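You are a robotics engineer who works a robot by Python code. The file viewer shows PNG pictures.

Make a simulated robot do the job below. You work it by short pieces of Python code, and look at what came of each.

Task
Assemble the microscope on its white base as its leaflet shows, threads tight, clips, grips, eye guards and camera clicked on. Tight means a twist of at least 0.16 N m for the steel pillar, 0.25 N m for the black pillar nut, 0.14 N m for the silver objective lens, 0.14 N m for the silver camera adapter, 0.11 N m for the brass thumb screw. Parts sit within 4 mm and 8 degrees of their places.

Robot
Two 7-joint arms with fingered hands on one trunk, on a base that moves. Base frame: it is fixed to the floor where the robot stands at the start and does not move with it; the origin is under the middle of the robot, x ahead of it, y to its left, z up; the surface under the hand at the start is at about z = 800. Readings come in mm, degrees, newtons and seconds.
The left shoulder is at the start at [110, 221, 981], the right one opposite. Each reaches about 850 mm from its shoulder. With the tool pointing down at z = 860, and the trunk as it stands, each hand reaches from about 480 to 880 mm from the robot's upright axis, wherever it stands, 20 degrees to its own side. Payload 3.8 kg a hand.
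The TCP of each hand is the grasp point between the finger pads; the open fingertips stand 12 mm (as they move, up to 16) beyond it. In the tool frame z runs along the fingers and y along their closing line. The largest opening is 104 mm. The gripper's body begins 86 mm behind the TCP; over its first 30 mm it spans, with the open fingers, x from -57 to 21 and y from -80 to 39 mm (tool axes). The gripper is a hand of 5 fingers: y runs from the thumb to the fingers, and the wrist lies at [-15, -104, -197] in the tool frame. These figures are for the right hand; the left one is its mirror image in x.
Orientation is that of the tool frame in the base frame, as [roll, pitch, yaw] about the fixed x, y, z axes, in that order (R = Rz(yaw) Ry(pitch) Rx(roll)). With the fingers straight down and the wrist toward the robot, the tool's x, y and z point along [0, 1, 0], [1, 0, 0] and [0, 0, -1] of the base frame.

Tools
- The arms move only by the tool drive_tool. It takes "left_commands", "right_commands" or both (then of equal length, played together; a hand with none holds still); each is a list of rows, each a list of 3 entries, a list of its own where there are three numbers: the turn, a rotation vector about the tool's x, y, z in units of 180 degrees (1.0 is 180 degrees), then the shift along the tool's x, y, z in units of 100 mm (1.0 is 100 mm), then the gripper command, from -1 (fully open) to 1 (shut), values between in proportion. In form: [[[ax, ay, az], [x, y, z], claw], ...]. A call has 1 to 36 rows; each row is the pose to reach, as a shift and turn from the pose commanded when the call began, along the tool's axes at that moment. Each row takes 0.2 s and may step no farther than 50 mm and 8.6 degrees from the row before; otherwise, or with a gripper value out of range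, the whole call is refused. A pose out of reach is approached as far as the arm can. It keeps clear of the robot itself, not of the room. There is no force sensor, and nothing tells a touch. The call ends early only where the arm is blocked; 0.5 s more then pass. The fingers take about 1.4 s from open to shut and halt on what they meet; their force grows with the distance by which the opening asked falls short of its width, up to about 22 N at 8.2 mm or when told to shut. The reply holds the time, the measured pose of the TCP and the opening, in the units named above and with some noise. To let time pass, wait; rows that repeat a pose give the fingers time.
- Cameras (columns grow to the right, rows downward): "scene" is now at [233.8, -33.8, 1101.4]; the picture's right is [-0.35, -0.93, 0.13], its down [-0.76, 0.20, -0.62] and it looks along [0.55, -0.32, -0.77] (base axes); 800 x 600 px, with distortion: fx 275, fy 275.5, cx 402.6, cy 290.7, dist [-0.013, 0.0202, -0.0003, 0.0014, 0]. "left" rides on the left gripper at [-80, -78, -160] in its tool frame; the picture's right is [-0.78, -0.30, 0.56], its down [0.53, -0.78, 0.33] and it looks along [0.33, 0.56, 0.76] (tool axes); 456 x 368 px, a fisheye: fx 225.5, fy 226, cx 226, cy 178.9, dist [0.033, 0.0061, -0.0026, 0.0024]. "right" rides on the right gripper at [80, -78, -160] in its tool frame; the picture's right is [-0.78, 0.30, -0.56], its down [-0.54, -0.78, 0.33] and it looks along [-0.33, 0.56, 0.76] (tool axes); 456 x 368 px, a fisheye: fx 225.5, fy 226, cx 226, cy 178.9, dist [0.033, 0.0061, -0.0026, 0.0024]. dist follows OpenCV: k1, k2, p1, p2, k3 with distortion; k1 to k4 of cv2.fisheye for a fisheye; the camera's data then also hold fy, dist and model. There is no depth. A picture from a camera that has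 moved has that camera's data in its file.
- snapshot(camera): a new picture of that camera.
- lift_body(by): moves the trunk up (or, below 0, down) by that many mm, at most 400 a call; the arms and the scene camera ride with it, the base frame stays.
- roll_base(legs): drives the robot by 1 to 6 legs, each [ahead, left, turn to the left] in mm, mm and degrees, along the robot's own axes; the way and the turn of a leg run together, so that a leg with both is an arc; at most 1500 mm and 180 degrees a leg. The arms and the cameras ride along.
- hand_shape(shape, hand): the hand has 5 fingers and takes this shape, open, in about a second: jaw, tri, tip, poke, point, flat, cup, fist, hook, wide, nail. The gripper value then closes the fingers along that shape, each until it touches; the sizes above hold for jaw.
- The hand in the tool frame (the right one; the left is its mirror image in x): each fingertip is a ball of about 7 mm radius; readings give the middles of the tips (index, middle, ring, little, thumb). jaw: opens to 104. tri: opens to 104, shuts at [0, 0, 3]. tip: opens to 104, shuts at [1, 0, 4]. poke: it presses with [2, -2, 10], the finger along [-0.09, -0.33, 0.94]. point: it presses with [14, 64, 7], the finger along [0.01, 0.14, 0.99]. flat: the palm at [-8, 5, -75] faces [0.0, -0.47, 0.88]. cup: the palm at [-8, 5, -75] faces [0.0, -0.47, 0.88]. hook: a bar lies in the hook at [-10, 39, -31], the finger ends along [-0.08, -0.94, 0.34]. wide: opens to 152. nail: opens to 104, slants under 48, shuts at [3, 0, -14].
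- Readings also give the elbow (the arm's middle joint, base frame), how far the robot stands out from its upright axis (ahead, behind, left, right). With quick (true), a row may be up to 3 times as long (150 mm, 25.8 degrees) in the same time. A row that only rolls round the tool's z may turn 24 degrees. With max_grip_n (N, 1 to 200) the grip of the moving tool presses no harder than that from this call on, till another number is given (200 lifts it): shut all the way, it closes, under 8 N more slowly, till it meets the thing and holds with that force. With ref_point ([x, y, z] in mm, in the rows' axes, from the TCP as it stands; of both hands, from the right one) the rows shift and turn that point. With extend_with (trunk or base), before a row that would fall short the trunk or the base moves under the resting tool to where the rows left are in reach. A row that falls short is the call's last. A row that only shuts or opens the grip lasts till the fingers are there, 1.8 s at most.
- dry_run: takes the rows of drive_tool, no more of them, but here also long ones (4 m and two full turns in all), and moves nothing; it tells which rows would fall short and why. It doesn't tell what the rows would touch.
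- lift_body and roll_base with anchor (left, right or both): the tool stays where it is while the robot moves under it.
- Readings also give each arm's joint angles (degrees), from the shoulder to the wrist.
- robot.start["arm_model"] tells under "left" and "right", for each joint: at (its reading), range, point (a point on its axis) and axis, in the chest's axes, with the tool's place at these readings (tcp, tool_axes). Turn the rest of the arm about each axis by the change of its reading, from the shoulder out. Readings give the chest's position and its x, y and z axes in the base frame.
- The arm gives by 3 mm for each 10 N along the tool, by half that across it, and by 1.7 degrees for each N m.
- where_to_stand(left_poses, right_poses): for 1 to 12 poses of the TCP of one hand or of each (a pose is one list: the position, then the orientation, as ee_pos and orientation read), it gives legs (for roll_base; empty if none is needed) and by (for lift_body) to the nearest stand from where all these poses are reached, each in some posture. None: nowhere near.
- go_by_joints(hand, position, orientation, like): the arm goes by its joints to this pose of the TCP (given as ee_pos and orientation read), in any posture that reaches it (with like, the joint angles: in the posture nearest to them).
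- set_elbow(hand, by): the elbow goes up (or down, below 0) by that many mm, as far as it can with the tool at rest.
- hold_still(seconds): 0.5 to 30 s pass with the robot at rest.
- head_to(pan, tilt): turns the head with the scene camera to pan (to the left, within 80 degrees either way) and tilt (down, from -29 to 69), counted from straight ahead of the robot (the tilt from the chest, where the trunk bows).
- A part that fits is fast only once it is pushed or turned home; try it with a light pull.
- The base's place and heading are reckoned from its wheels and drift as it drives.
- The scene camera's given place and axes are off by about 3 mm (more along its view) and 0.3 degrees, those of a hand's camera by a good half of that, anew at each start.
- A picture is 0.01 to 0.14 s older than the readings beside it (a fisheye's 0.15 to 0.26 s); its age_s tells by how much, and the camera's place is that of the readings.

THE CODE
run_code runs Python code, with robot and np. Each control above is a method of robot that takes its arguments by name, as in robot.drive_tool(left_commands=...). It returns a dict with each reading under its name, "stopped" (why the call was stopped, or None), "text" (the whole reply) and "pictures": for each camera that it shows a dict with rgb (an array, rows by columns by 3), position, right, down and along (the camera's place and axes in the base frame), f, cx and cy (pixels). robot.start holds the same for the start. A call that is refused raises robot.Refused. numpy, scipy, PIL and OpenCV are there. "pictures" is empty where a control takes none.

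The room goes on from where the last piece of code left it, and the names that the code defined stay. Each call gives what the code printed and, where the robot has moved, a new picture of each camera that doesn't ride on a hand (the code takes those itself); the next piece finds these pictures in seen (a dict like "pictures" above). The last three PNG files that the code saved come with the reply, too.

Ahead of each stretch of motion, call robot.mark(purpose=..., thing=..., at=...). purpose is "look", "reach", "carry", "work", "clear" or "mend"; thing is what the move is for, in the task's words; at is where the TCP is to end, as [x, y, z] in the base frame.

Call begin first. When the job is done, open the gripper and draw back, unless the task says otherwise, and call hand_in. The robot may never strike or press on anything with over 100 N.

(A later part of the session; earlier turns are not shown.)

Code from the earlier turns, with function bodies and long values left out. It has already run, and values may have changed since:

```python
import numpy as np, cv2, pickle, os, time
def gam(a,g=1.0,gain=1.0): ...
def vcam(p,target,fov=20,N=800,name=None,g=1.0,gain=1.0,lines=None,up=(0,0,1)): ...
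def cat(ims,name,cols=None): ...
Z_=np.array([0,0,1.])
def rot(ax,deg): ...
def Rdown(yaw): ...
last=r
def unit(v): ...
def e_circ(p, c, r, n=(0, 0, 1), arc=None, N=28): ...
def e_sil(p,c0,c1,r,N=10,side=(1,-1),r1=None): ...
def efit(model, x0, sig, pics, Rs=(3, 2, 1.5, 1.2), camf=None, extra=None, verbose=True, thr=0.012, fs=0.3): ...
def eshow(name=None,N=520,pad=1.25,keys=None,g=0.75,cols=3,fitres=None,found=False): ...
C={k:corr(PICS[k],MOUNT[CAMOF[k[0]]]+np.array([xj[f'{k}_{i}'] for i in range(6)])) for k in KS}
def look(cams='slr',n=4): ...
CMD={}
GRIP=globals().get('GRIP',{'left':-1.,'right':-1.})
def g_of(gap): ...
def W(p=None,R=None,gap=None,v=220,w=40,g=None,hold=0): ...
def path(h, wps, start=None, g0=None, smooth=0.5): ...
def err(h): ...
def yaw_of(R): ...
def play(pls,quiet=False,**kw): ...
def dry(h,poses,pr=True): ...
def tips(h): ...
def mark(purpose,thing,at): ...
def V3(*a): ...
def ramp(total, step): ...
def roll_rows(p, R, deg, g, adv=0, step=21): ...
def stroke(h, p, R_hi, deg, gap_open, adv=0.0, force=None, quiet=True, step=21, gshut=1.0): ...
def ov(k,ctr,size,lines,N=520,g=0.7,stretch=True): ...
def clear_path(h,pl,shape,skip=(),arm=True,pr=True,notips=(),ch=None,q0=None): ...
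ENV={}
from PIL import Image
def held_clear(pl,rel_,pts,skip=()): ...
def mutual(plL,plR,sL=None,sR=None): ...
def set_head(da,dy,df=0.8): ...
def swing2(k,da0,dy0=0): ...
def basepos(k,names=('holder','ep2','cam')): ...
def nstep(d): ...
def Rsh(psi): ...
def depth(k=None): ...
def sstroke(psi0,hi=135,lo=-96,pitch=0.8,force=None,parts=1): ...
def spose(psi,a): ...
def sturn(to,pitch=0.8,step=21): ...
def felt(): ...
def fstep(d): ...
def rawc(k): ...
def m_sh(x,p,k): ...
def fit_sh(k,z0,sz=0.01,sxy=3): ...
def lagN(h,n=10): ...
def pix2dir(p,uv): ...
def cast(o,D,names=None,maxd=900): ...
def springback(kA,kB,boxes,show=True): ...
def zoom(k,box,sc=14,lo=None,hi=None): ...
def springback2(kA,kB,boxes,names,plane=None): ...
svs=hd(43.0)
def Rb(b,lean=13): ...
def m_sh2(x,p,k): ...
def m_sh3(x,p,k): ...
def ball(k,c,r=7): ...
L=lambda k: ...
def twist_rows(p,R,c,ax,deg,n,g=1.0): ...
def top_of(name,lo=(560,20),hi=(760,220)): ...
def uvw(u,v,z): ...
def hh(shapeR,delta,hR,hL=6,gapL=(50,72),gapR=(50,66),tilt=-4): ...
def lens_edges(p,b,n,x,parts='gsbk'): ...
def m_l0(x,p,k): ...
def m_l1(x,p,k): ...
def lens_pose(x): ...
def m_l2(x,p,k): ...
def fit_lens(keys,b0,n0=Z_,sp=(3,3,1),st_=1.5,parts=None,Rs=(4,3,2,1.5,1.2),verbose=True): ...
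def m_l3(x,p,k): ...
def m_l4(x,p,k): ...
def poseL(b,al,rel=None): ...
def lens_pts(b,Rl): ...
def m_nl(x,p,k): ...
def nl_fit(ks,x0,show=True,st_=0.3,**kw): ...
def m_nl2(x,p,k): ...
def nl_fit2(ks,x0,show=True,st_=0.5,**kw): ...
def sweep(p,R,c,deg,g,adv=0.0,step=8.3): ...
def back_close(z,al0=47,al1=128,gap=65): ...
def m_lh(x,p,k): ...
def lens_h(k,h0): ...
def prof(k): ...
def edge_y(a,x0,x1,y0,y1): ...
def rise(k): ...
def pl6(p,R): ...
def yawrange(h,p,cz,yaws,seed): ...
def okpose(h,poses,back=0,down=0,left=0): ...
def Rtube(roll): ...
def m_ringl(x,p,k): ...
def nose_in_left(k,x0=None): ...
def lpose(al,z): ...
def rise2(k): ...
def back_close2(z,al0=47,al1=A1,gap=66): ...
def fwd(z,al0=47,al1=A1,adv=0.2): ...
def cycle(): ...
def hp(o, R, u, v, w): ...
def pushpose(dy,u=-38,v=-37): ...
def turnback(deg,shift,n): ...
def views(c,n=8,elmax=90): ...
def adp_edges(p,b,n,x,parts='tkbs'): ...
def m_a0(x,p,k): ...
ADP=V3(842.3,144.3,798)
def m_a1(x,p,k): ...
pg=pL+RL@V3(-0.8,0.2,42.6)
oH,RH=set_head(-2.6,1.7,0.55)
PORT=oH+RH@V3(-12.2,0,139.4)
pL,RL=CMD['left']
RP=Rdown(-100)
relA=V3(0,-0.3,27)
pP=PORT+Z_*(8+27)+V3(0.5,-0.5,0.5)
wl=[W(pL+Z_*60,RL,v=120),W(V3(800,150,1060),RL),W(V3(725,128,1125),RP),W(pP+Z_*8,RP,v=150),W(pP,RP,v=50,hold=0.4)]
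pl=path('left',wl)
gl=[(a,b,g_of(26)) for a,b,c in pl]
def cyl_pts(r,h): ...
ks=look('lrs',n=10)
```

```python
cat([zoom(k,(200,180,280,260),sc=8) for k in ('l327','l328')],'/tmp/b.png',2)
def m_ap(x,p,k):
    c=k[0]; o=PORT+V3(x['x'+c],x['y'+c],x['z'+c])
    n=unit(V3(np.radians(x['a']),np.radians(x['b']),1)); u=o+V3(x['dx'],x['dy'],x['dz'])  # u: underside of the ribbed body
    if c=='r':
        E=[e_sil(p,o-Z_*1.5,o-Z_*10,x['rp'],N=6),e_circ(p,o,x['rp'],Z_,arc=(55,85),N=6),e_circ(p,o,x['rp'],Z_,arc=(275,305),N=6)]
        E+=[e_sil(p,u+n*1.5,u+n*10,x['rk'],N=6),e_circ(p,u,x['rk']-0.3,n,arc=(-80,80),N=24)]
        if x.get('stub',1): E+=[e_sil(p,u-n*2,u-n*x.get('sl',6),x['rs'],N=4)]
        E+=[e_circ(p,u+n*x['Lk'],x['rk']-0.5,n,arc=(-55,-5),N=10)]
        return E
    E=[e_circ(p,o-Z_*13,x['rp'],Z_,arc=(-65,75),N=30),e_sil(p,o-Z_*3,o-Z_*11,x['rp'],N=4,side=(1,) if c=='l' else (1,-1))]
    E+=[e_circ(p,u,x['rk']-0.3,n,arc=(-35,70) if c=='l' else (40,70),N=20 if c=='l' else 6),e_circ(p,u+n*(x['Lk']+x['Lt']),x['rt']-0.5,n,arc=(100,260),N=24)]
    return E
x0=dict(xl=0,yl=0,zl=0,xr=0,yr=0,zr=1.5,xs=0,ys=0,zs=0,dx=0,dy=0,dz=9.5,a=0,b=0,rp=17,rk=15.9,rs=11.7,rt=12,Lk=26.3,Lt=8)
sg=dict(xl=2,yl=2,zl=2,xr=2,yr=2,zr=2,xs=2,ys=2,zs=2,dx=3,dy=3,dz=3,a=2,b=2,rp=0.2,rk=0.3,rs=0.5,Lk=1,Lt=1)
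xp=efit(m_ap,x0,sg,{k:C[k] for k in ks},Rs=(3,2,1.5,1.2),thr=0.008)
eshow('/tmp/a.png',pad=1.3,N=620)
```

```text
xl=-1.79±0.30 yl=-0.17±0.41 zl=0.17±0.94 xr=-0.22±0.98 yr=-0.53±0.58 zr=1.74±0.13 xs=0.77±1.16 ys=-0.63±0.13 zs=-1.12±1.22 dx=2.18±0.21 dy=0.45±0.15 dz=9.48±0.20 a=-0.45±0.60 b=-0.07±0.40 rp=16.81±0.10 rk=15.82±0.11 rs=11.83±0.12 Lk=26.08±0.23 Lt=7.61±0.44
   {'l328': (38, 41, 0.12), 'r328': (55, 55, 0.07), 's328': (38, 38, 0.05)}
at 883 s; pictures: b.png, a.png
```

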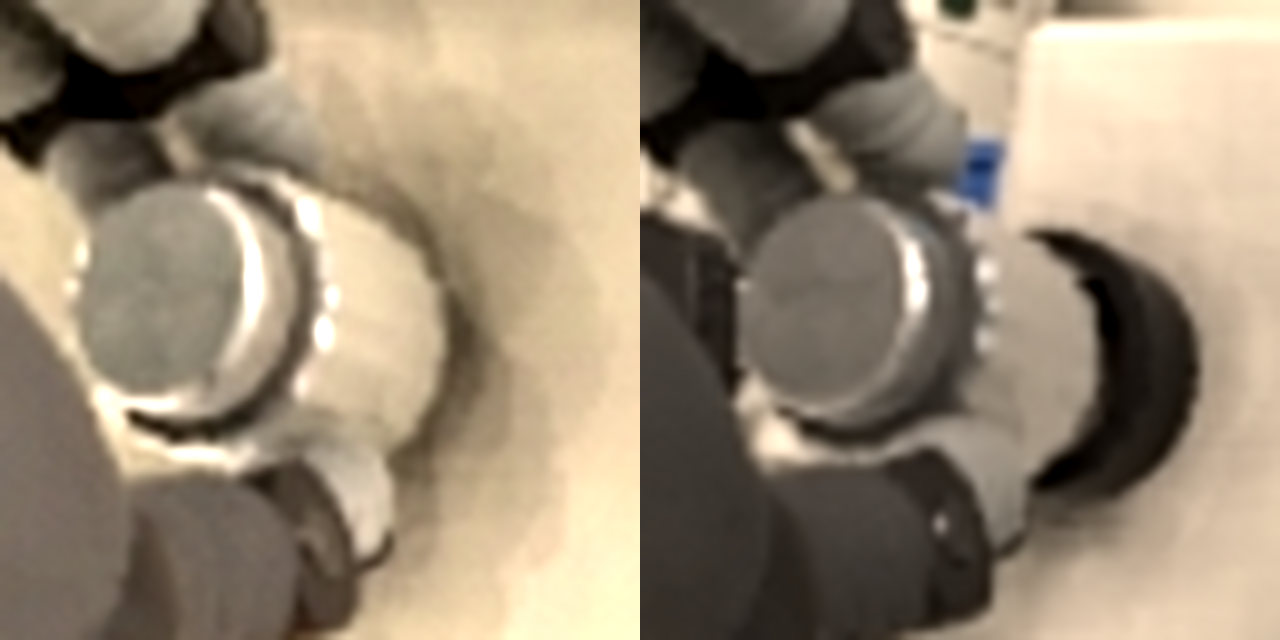

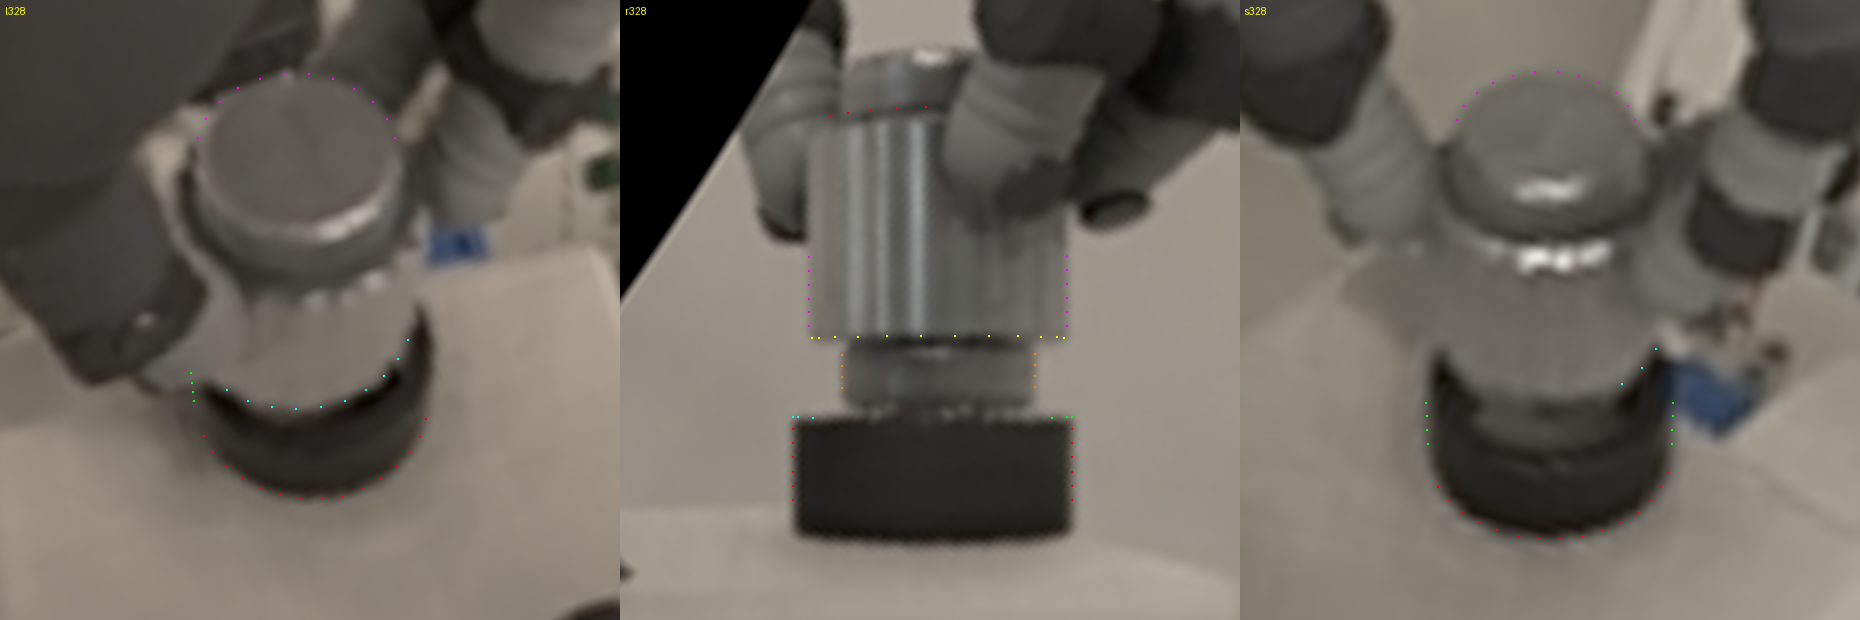

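```python
pL,RL=CMD['left']
p2=pL+V3(-2.2,-0.45,0.3)
play({'left':[(p2,RL,1.0)]*3},max_grip_n=15); print(tips('left')[[0,1,4]].tolist())
ks=look('lrs',n=8); print(ks)
sg2=dict(xl=2,yl=2,zl=2,xr=2,yr=2,zr=2,xs=2,ys=2,zs=2,dx=3,dy=3,dz=3,a=1.5,b=1.5)
xp=efit(m_ap,dict(xp,dx=0,dy=0),sg2,{k:C[k] for k in ks},Rs=(3,2,1.5,1.2),thr=0.008)
eshow('/tmp/a.png',pad=1.3,N=620)
```

```text
l t 884.0 p [ 663.92  106.97 1106.19] z [-0.002, -0.003, -1.0] yaw -100.0 err [-0.01  1.   -2.14] [-0.18  0.13  0.01] gap 24.6 q [28, 114, -24, 136, -53, 45, 147] elb [603, 516, 1367]
[[-8.5, 17.9, 5.2], [9.1, 19.2, 3.6], [-0.5, -21.2, 3.6]]
['l329', 'r329', 's329']
xl=-0.31±0.20 yl=-0.66±0.28 zl=0.55±0.60 xr=0.21±0.43 yr=-0.47±0.26 zr=1.05±0.11 xs=0.80±0.88 ys=-0.71±0.13 zs=-1.04±0.89 dx=0.13±0.17 dy=0.42±0.13 dz=9.23±0.17 a=-1.12±0.49 b=-0.46±0.37
   {'l329': (40, 41, 0.11), 'r329': (55, 55, 0.05), 's329': (38, 38, 0.07)}
at 884 s; pictures: scene, a.png
```

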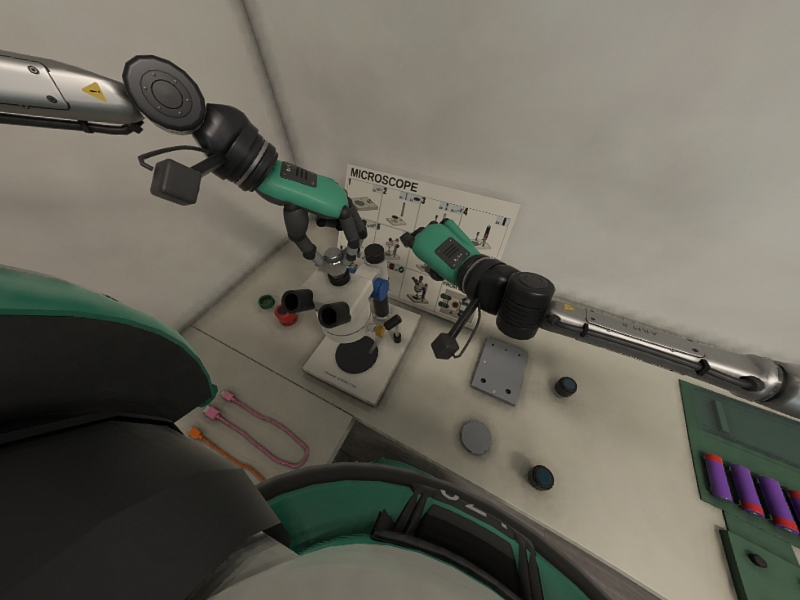

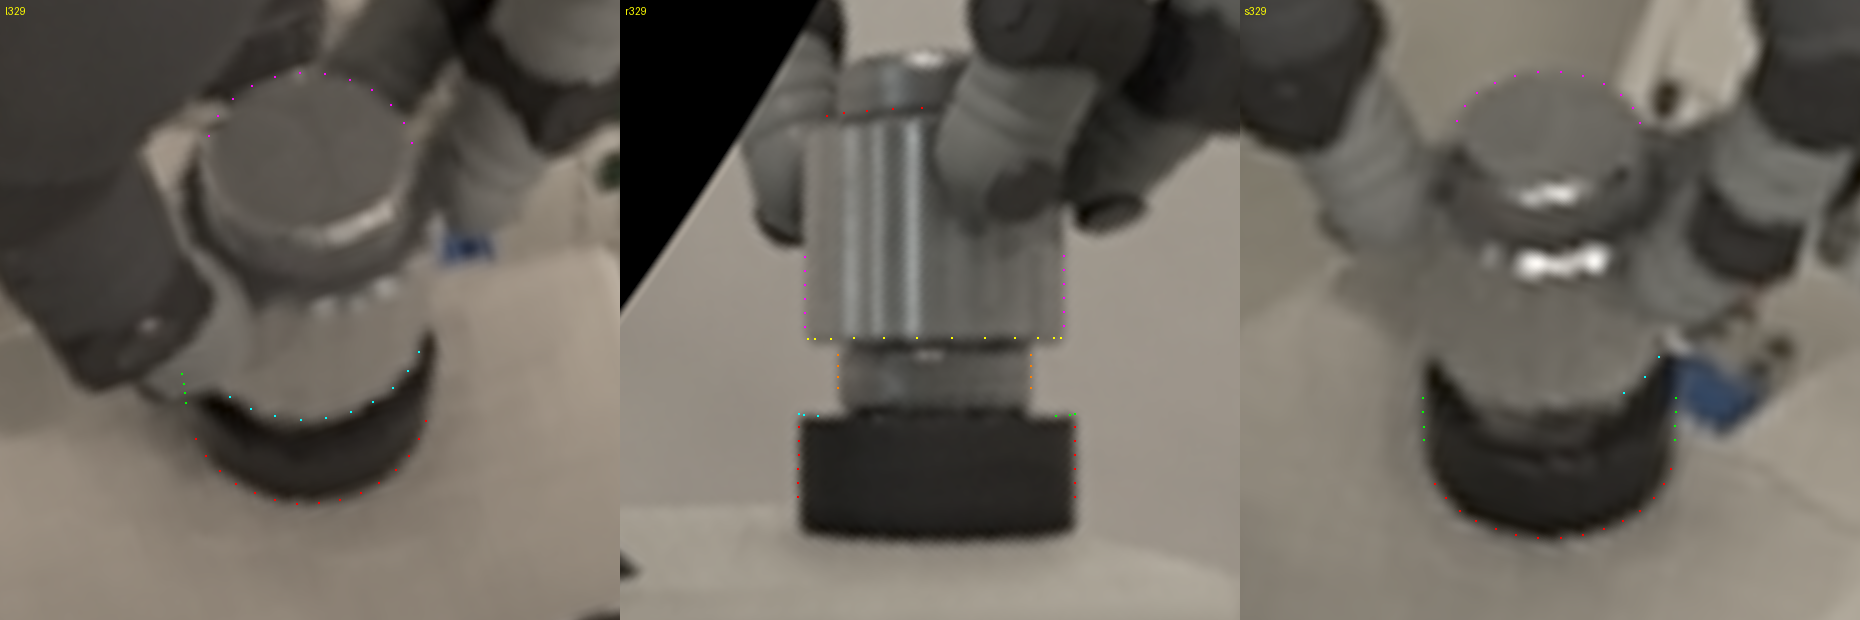

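```python
pL,RL=CMD['left']
mark('work','silver camera adapter',pL-Z_*6)
rows=[(pL+V3(0,-0.3,-d),RL,1.0) for d in (1.5,3,4.5,6,6,6)]
play({'left':rows}); print(tips('left')[[0,1,4]].tolist())
ks=look('lr',n=8); print(ks)
def adp_depth(k,dz0):
    x=efit(m_ap,dict(xp,dx=0,dy=0,dz=dz0,stub=0,a=0,b=0),dict(xr=1,yr=1,zr=1.5,dx=0.7,dy=0.7,dz=2.5,a=1,b=1),{k:C[k]},Rs=(3,2,1.5,1.2),thr=0.008,verbose=False)
    return {a:round(float(x[a]),2) for a in ('xr','yr','zr','dx','dy','dz','a','b')}
print(adp_depth(ks[1],4.5))
cat([eshow(None,pad=1.3,N=700)[0],ov(ks[0],PORT+Z_*14,90,[],N=700)],'/tmp/a.png')
```

```text
l t 885.3 p [ 664.42  106.27 1101.69] z [-0.004, -0.003, -1.0] yaw -100.0 err [ 0.49  0.6  -0.64] [-0.16  0.23  0.01] gap 24.2 q [28, 113, -24, 136, -54, 44, 147] elb [601, 514, 1365]
[[-8.5, 17.9, 5.2], [9.1, 17.4, 3.0], [-0.5, -21.2, 3.6]]
['l330', 'r330']
{'xr': 0.3, 'yr': -0.45, 'zr': 0.89, 'dx': -0.33, 'dy': -0.14, 'dz': 3.72, 'a': 0.79, 'b': 0.79}
at 885 s; pictures: scene, a.png
```

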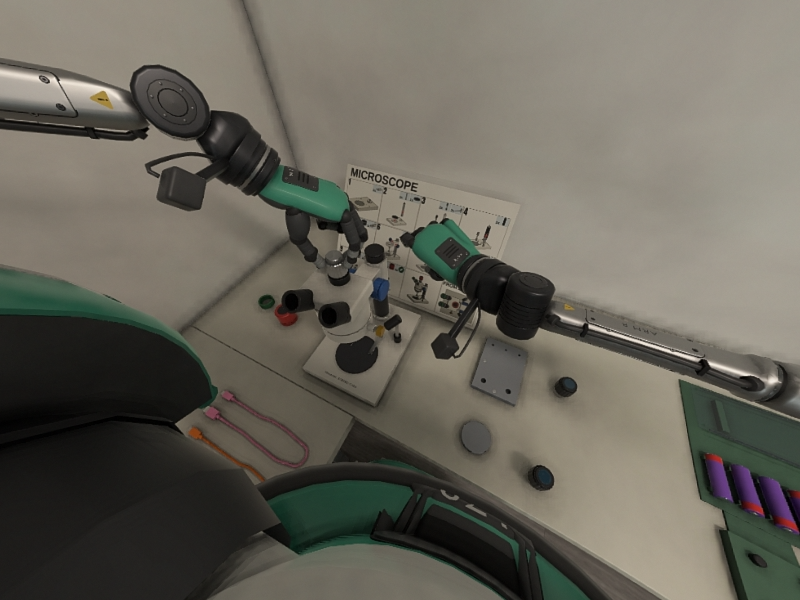

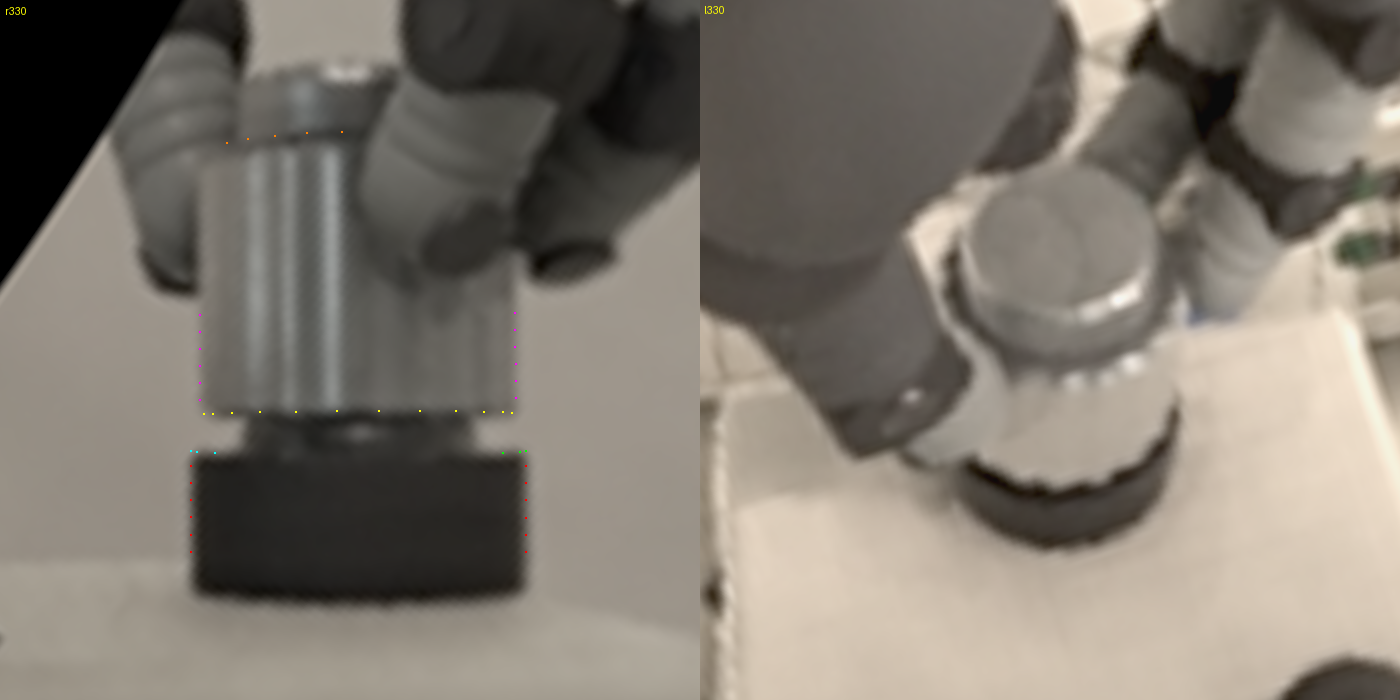

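```python
pL,RL=CMD['left']
p2=pL-Z_*2.8
play({'left':[((pL+p2)/2,RL,1.0)]+[(p2,RL,1.0)]*2}); k=look('r',n=6)[0]; print(adp_depth(k,3.2))
for d in (90,105,120):
    rows=roll_rows(p2,RL,d,1.0,d/360*1.0); dry('left',rows)
gl=[(a,b,g_of(44)) for a,b,c in rows]
clear_path('left',gl,'tri'); mutual(gl,[(CMD['right'][0],CMD['right'][1],GRIP['right'])])
```

```text
l t 886.0 p [ 664.12  106.37 1101.19] z [-0.001, -0.005, -1.0] yaw -99.9 err [0.19 0.7  1.66] [-0.3   0.05  0.11] gap 24.2 q [28, 113, -25, 136, -54, 43, 147] elb [603, 513, 1366]
{'xr': 0.16, 'yr': -0.61, 'zr': 0.92, 'dx': -0.2, 'dy': -0.11, 'dz': 3.57, 'a': 0.9, 'b': 1.13}
left dry: every row is in reach
left dry: every row is in reach
left dry: every row is in reach
left clear [(19.7, 'head', 'tipT', 2), (82.0, 'nut', 'tipT', 7), (83.5, 'arm', 'tipM', 0), (91.8, 'gripR', 'tipM', 0), (92.5, 'gripL', 'tipT', 5)] ik 0.0 rows 8
mutual (56.6, 0, (np.int64(27), np.int64(0)))
at 886 s; pictures: scene
```

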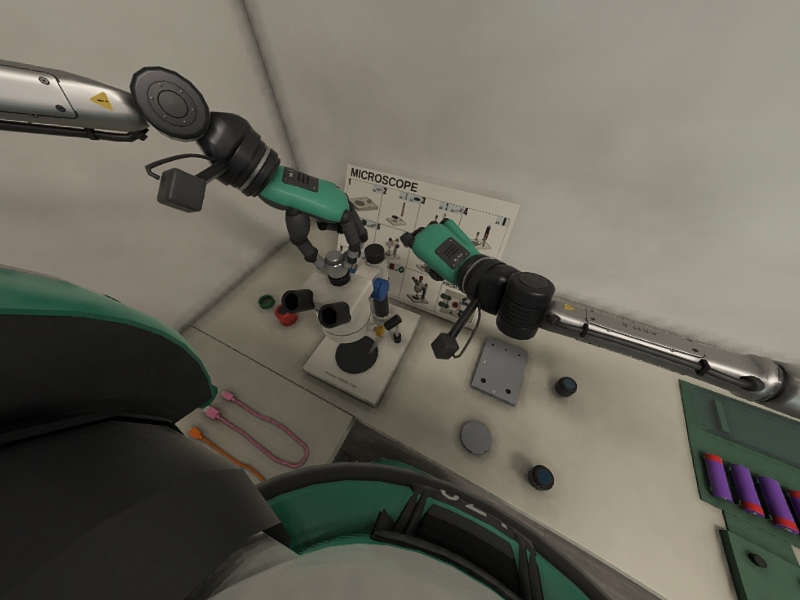

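```python
pA,RA=CMD['left']
rows=roll_rows(pA,RA,120,1.0,-0.3,step=16)
play({'left':rows+rows[-1:]}); print(tips('left')[[0,1,4]].tolist())
k=look('r',n=6)[0]; print(adp_depth(k,3.3))
p,R=CMD['left']
play({'left':[(p+Z_*2,R,1.0)]+[(p+Z_*4.0,R,1.0)]*3})
ks=look('rs',n=6); print(adp_depth(ks[0],3.5)); im=eshow(None,pad=1.3,N=700)[0]
print(swing2(ks[1],-2.6,1.7)); cat([ov(k,PORT+Z_*14,90,[],N=700),im],'/tmp/a.png')
```

```text
l t 888.5 p [ 665.62  106.28 1099.79] z [0.002, 0.0, -1.0] yaw 140.3 err [ 1.69  0.6  -0.04] [ 0.01 -0.14  0.31] gap 25.5 q [95, 60, -87, 108, -55, 116, 61] elb [716, 356, 1273]
[[-9.3, 17.0, 3.7], [7.7, 18.2, 3.4], [-1.1, -21.4, 2.4]]
{'xr': 0.44, 'yr': -1.24, 'zr': 1.43, 'dx': -0.28, 'dy': -0.1, 'dz': 2.8, 'a': 0.61, 'b': 0.17}
l t 889.5 p [ 664.92  105.67 1100.19] z [0.002, 0.0, -1.0] yaw 140.2 err [ 1.    0.   -3.64] [ 0.01 -0.14  0.21] gap 25.5 q [95, 60, -87, 108, -55, 116, 61] elb [717, 356, 1272]
{'xr': 0.53, 'yr': -0.87, 'zr': 0.9, 'dx': -0.06, 'dy': 0.01, 'dz': 2.98, 'a': 0.11, 'b': -0.05}
{'da': np.float64(-3.339212900431778), 'df': np.float64(-0.21140865170405004), 'dy': np.float64(0.17543437004852705)}
at 890 s; pictures: scene, a.png
```

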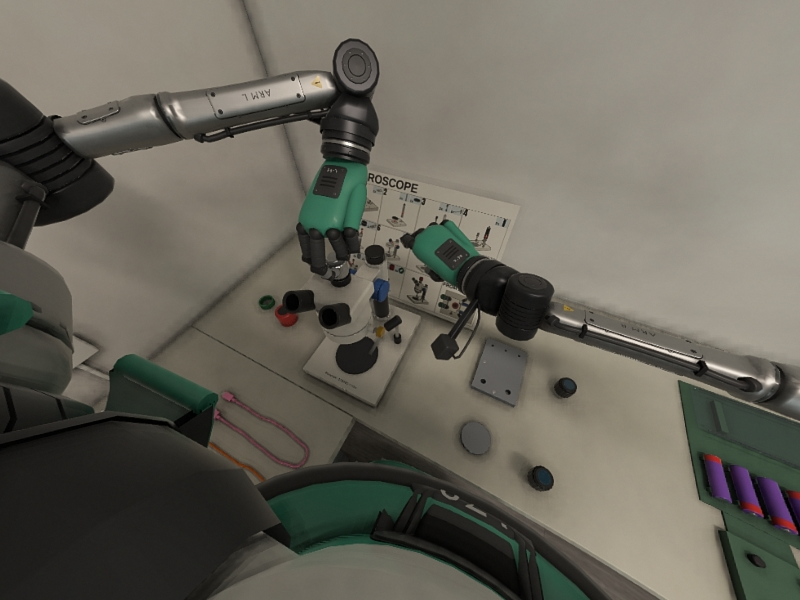

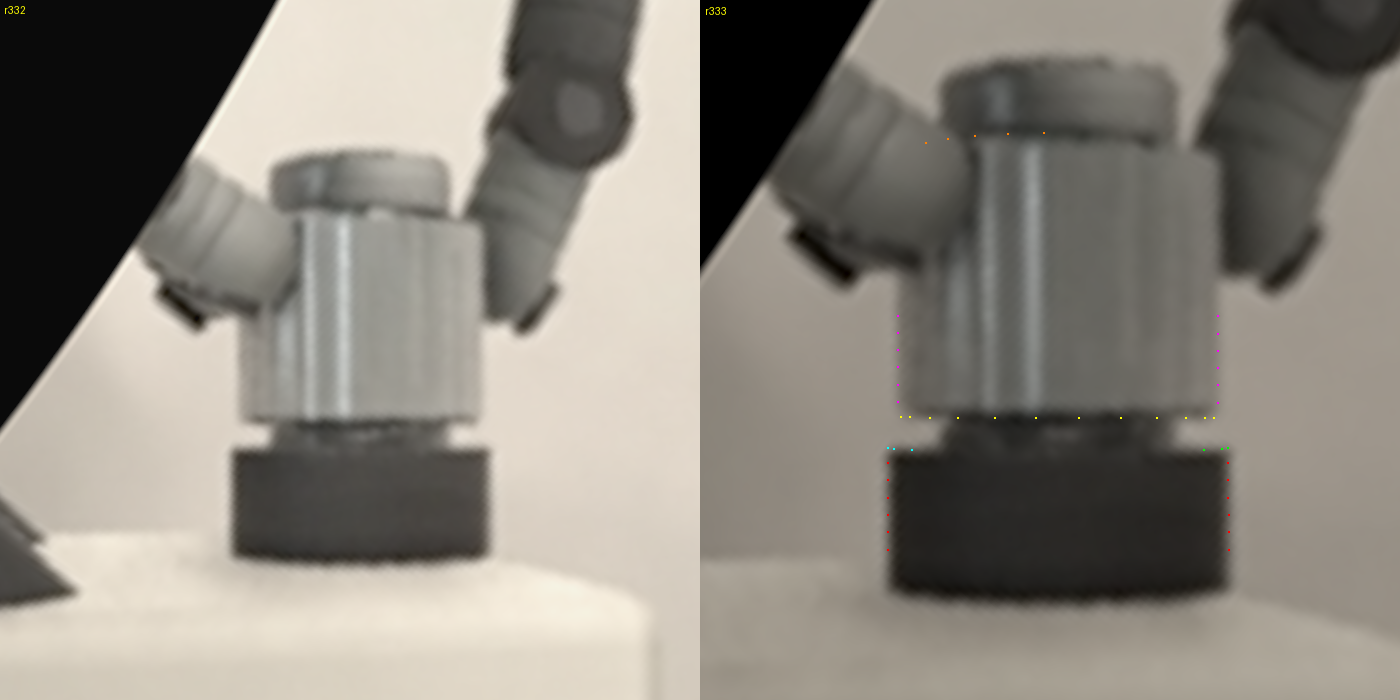

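```python
pS=pA+Z_*(2.5-5.5)
DZ=[2.9]
def astroke(deg=110,force=None):
    global pS
    ok=stroke('left',pS,RA,deg,42,adv=deg/360*1.0,force=force,step=19)
    t=tips('left')[[0,1,4]]; e=err('left')
    ks=look('rs',n=5); d=adp_depth(ks[0],max(0.3,DZ[-1]-0.3)); DZ.append(d['dz'])
    s=swing2(ks[1],-2.8,1.0)
    print('t',last['t'],ok,'dz',d['dz'],'tipsx',t[:,0].round(1).tolist(),'gap',last['left_finger_gap'],'err',e[0].round(1),round(e[1][2],2),{a:round(float(b),2) for a,b in s.items()})
    pS=pS-Z_*deg/360*1.0
    return ks
ks=astroke(force=8)
ks=astroke()
ov(ks[0],PORT+Z_*14,90,[],N=700).save('/tmp/a.png')
```

```text
t 895.7 True dz 2.68 tipsx [-8.0, 9.2, -1.1] gap 26.3 err [ 1.1 -0.8 -0.8] -0.3 {'da': -4.26, 'df': 0.61, 'dy': -0.61}
t 901.3 True dz 2.33 tipsx [-9.2, 9.0, -1.1] gap 24.6 err [ 1.  -1.  -0.7] -0.3 {'da': -4.36, 'df': 0.46, 'dy': -0.72}
at 901 s; pictures: scene, a.png
```

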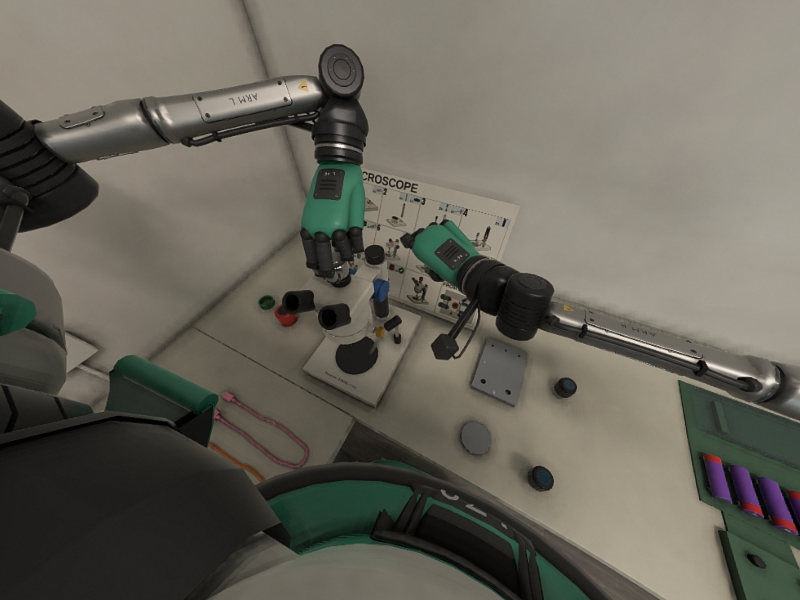

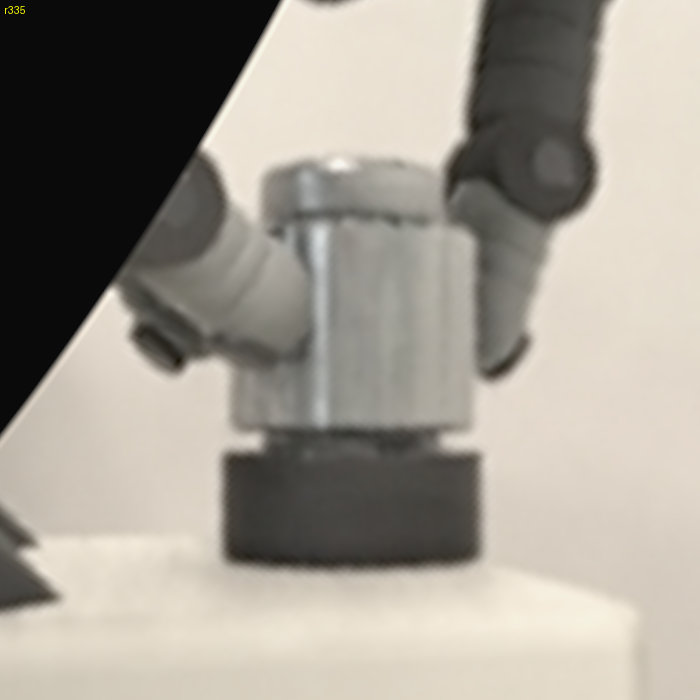

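```python
pS=pS+svs*1.8
for i in range(4): ks=astroke()
ov(ks[0],PORT+Z_*14,90,[],N=700).save('/tmp/a.png')
```

```text
t 907.3 True dz 2.07 tipsx [-8.8, 9.0, -0.8] gap 25.2 err [-0.9  0.1  0.2] -0.5 {'da': -3.75, 'df': 0.7, 'dy': -0.25}
t 913.3 True dz 1.79 tipsx [-8.1, 8.9, 0.3] gap 27.6 err [-0.3 -0.5 -1.1] -0.19 {'da': -3.69, 'df': 0.59, 'dy': -0.27}
t 919.0 True dz 1.75 tipsx [-8.3, 8.9, -0.6] gap 26.4 err [-0.1 -0.4 -1.1] -0.29 {'da': -3.67, 'df': 0.7, 'dy': -0.15}
t 925.1 True dz 1.55 tipsx [-8.3, 9.1, 0.4] gap 24.1 err [-0.7 -0.7 -0.5] -0.09 {'da': -3.25, 'df': 0.8, 'dy': 0.14}
at 925 s; pictures: scene, a.png
```

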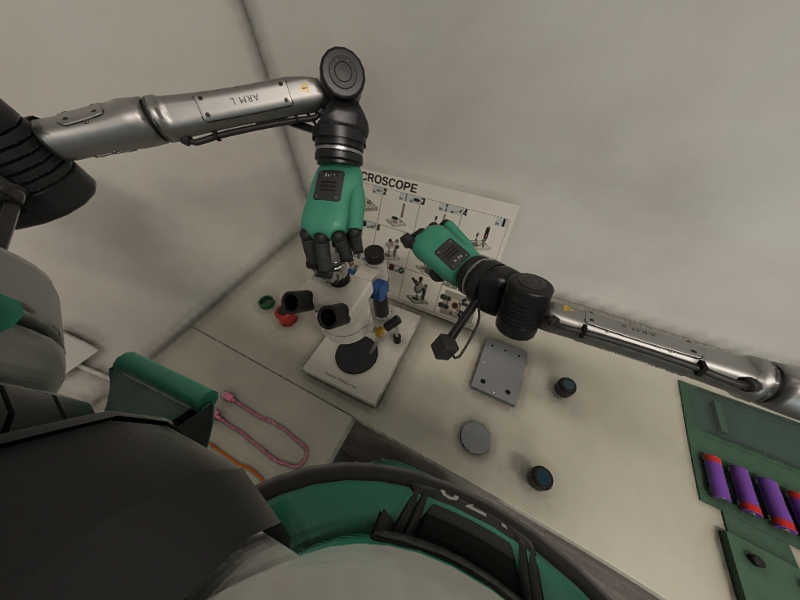

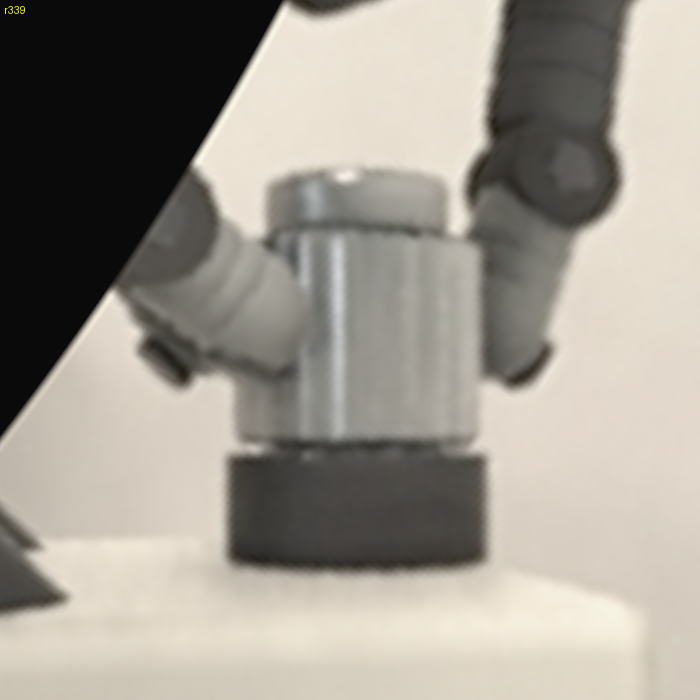

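```python
CREF=C['r339']
def atop(k):
    p=dict(CREF,rgb=C[k]['rgb'])
    a=vcam(p,PORT+Z_*14,np.degrees(90/np.linalg.norm(p['position']-PORT-Z_*14)),700)['rgb'].mean(2)
    return round((edge_y(a,300,420,545,590)-edge_y(a,385,420,135,200))*90/700,2)
print([atop('r%d'%i) for i in range(332,340)])
pS=pS+svs*0.6
for i in range(2):
    ks=astroke(); print(atop(ks[0]))
ov(ks[0],PORT+Z_*14,90,[],N=700).save('/tmp/a.png')
```

```text
[np.float64(53.88), np.float64(54.16), np.float64(54.0), np.float64(53.62), np.float64(52.93), np.float64(52.44), np.float64(52.35), np.float64(51.81)]
t 931.2 True dz 1.44 tipsx [-9.0, 9.1, -0.2] gap 25.8 err [-0.5 -1.  -1.4] -0.29 {'da': -3.28, 'df': 0.57, 'dy': 0.25}
51.53
t 937.2 True dz 1.62 tipsx [-8.6, 8.1, -0.2] gap 25.4 err [-0.4 -1.5 -1.1] -0.29 {'da': -3.33, 'df': 0.86, 'dy': 0.31}
51.08
at 937 s; pictures: scene, a.png
```

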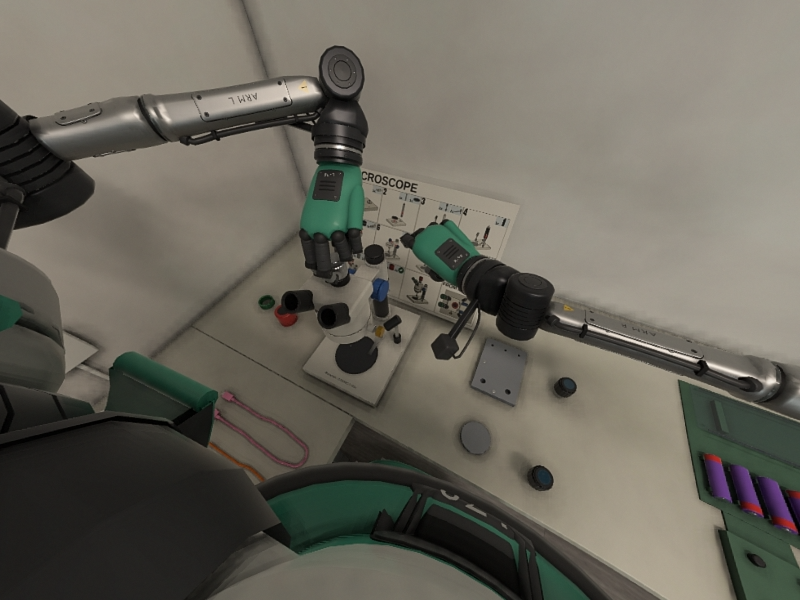

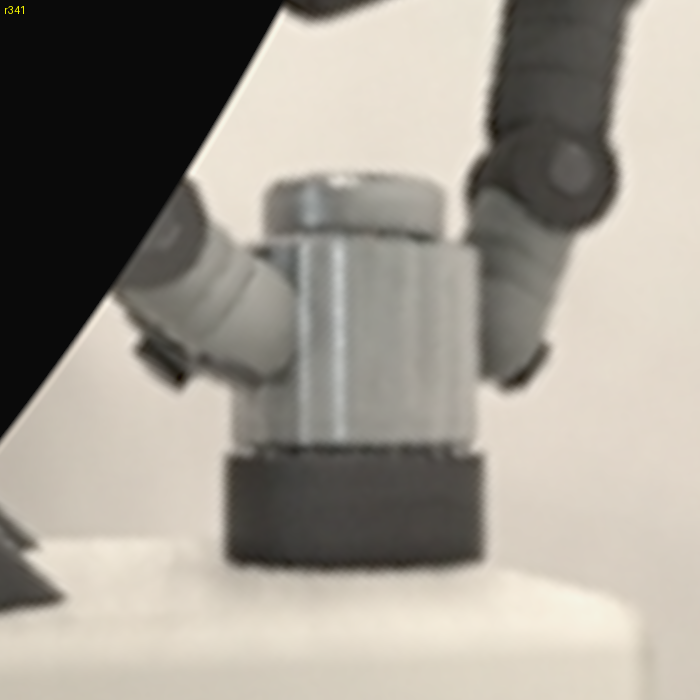

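```python
def acheck():
    t=tips('left')[[0,1,4]]; e=err('left'); ks=look('rs',n=5); s=swing2(ks[1],-3.2,0.2)
    print('t',last['t'],'yaw %.0f'%yaw_of(CMD['left'][1]),'top',atop(ks[0]),'tipsx',t[:,0].round(1).tolist(),'gap',last['left_finger_gap'],'err',e[0].round(1),round(e[1][2],2),{a:round(float(b),2) for a,b in s.items()})
    return abs(t[2,0])>1.7 or s['dy']<-1.2,ks
def apart(d):
    p,R=CMD['left']; play({'left':roll_rows(p,R,d,1.0,d/360*1.1,step=15)},quiet=True); return acheck()
stroke('left',pS,RA,40,42,adv=0.1,step=19); seat,ks=acheck()
for d in (35,35):
    if seat: break
    seat,ks=apart(d)
pS=pS-Z_*0.35
ov(ks[0],PORT+Z_*14,90,[],N=700).save('/tmp/a.png')
```

```text
t 942.5 yaw -140 top 50.77 tipsx [-8.6, 9.1, -0.2] gap 25.3 err [-0.8 -1.5 -0.8] -0.4 {'da': -3.2, 'df': 0.72, 'dy': 0.36}
t 943.7 yaw -175 top 51.06 tipsx [-8.6, 9.1, -0.2] gap 25.0 err [-0.1 -0.7 -0.5] -0.3 {'da': -2.98, 'df': 0.74, 'dy': 0.55}
t 944.9 yaw 150 top 50.74 tipsx [-8.3, 9.1, -2.4] gap 25.6 err [-0.2 -0.5 -0.5] 0.3 {'da': -3.22, 'df': 0.67, 'dy': 0.31}
at 945 s; pictures: scene, a.png
```

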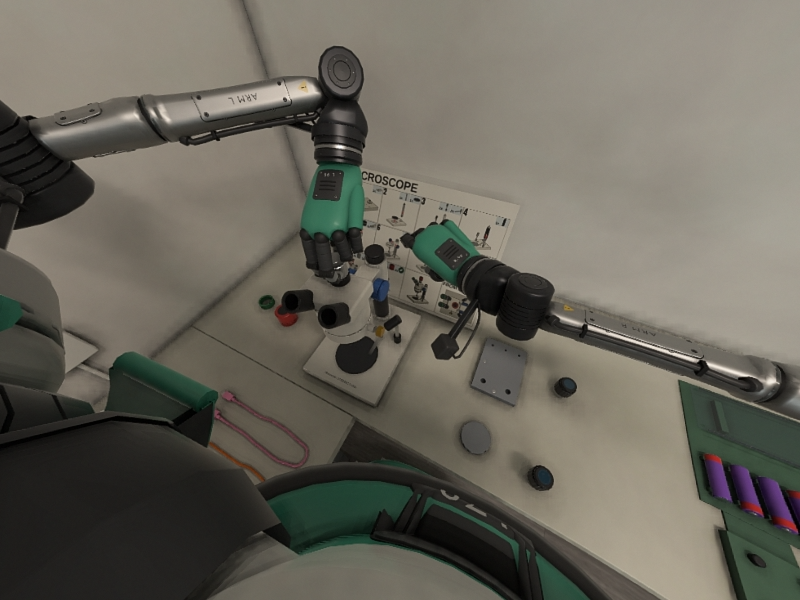

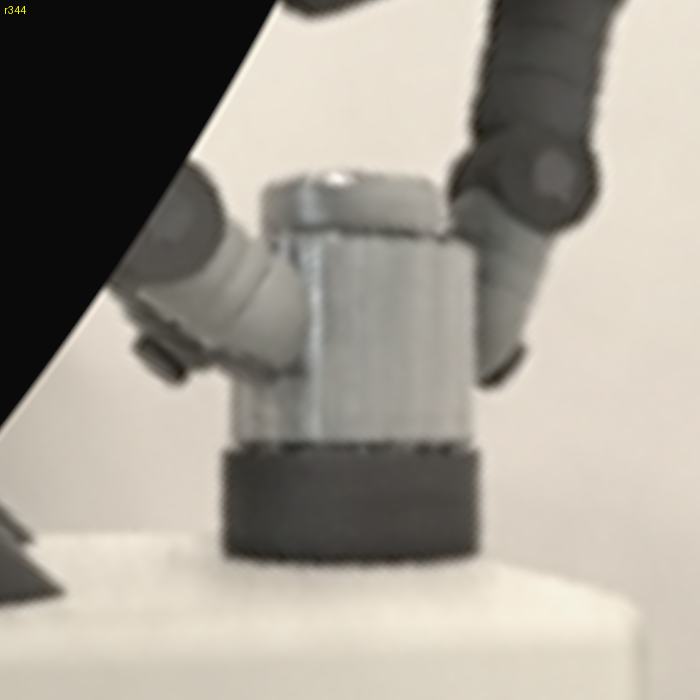

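```python
p,R=CMD['left']; R2=Rdown(-150); g=g_of(42); pS2=pS+Z_*1.0
rows=[(p,R,g)]+[(p+(pS2-p)*f,rot(R[:,2],-60*f)@R,g) for f in ramp(60,21)]
R2=rows[-1][1]
rows+=[(pS2,R2,1.0),(pS2-Z_*1.5,R2,1.0),(pS2-Z_*3.2,R2,1.0)]
tw_=roll_rows(pS2-Z_*3.2,R2,16,1.0,0,step=5)
play({'left':rows+tw_+tw_[-1:]*3},max_grip_n=200,quiet=True); seat,ks=acheck()
```

```text
t 950.4 yaw -166 top 51.85 tipsx [-8.3, 9.1, -4.5] gap 22.1 err [-1.  -1.6  1.5] 0.5 {'da': -3.6, 'df': 0.9, 'dy': -0.59}
at 950 s; pictures: scene
```

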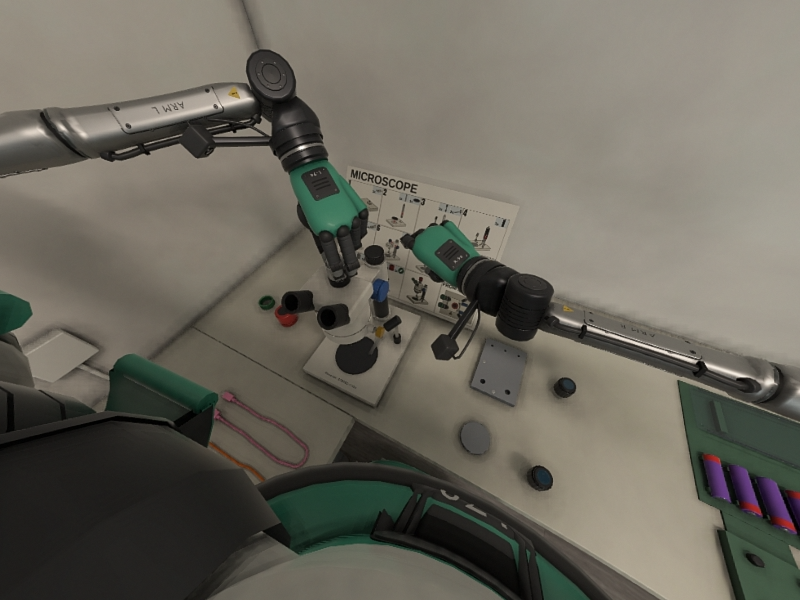

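```python
p,R=CMD['left']
tw_=roll_rows(p-Z_*0.8,R,6,1.0,0,step=3)
play({'left':tw_+tw_[-1:]*3},quiet=True); seat,ks=acheck()
kA=look('l',n=10)[0]
cat([Image.fromarray(gam(C[kA]['rgb'],0.7)).resize((912,736),Image.BICUBIC),ov(ks[0],PORT+Z_*14,90,[],N=736)],'/tmp/a.png')
```

```text
t 951.5 yaw -172 top 51.14 tipsx [-9.2, 9.1, -2.2] gap 22.1 err [-1.5 -0.4  1.6] 0.81 {'da': -3.48, 'df': 0.92, 'dy': -0.58}
at 952 s; pictures: scene, a.png
```

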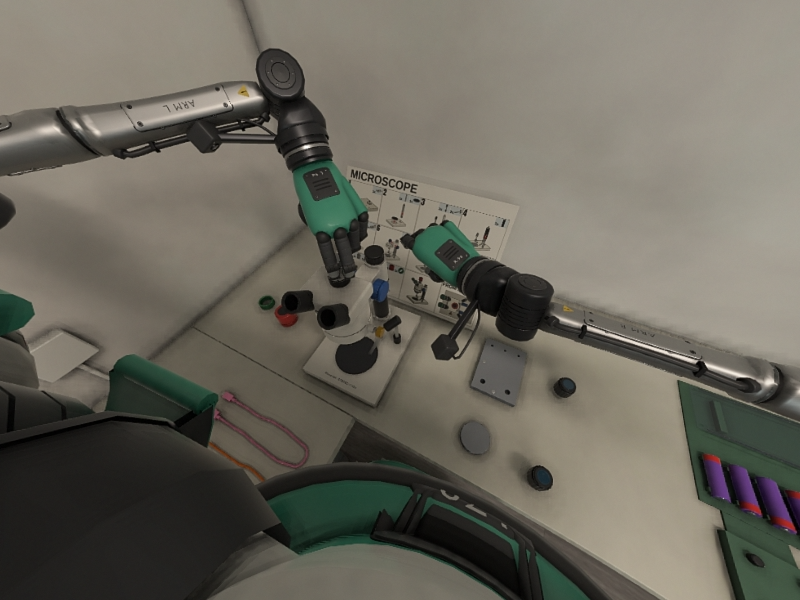

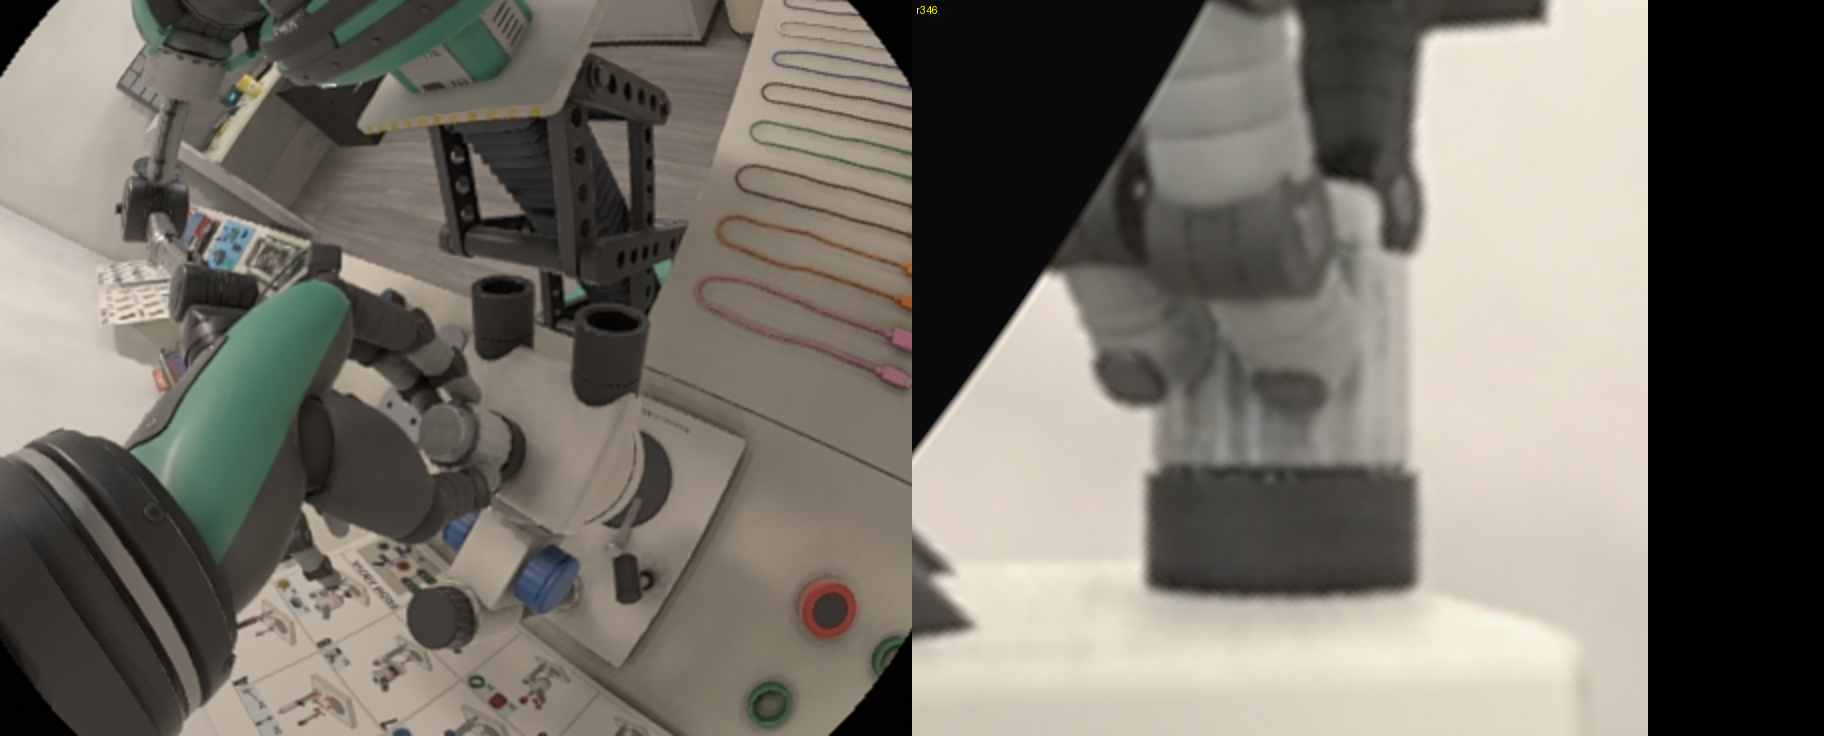

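```python
p,R=CMD['left']; e0=err('left')
mark('clear','silver camera adapter',p+Z_*50)
play({'left':[(p,R,g_of(44))]*2}); e1=err('left'); print('reading',e0[1][2]-e1[1][2])
kB=look('l',n=10)[0]
w=springback(kA,kB,[(350,5,452,200),(120,300,320,365),(372,280,452,365),(45,120,80,170)]); print('torque',w[2]/1.7)
ks=look('s',n=6); print(swing2(ks[0],-3.2,0))
```

```text
l t 953.2 p [ 664.91  108.77 1089.49] z [-0.0, -0.0, -1.0] yaw -171.9 err [-0.78  1.46 -1.25] [-0.    0.    0.11] gap 45.0 q [95, 74, -88, 112, -51, 93, 92] elb [698, 425, 1269]
reading 0.6999997956157159
151 rot(tool,deg) [-0.08 -0.19  0.57] +- [0.01 0.01 0.01] shift [-2.07 -0.52  2.13] med 0.074
torque 0.33493101056473357
{'da': np.float64(-3.4924363248731805), 'df': np.float64(0.7791082821436127), 'dy': np.float64(-0.4849808717738583)}
at 953 s; pictures: scene
```

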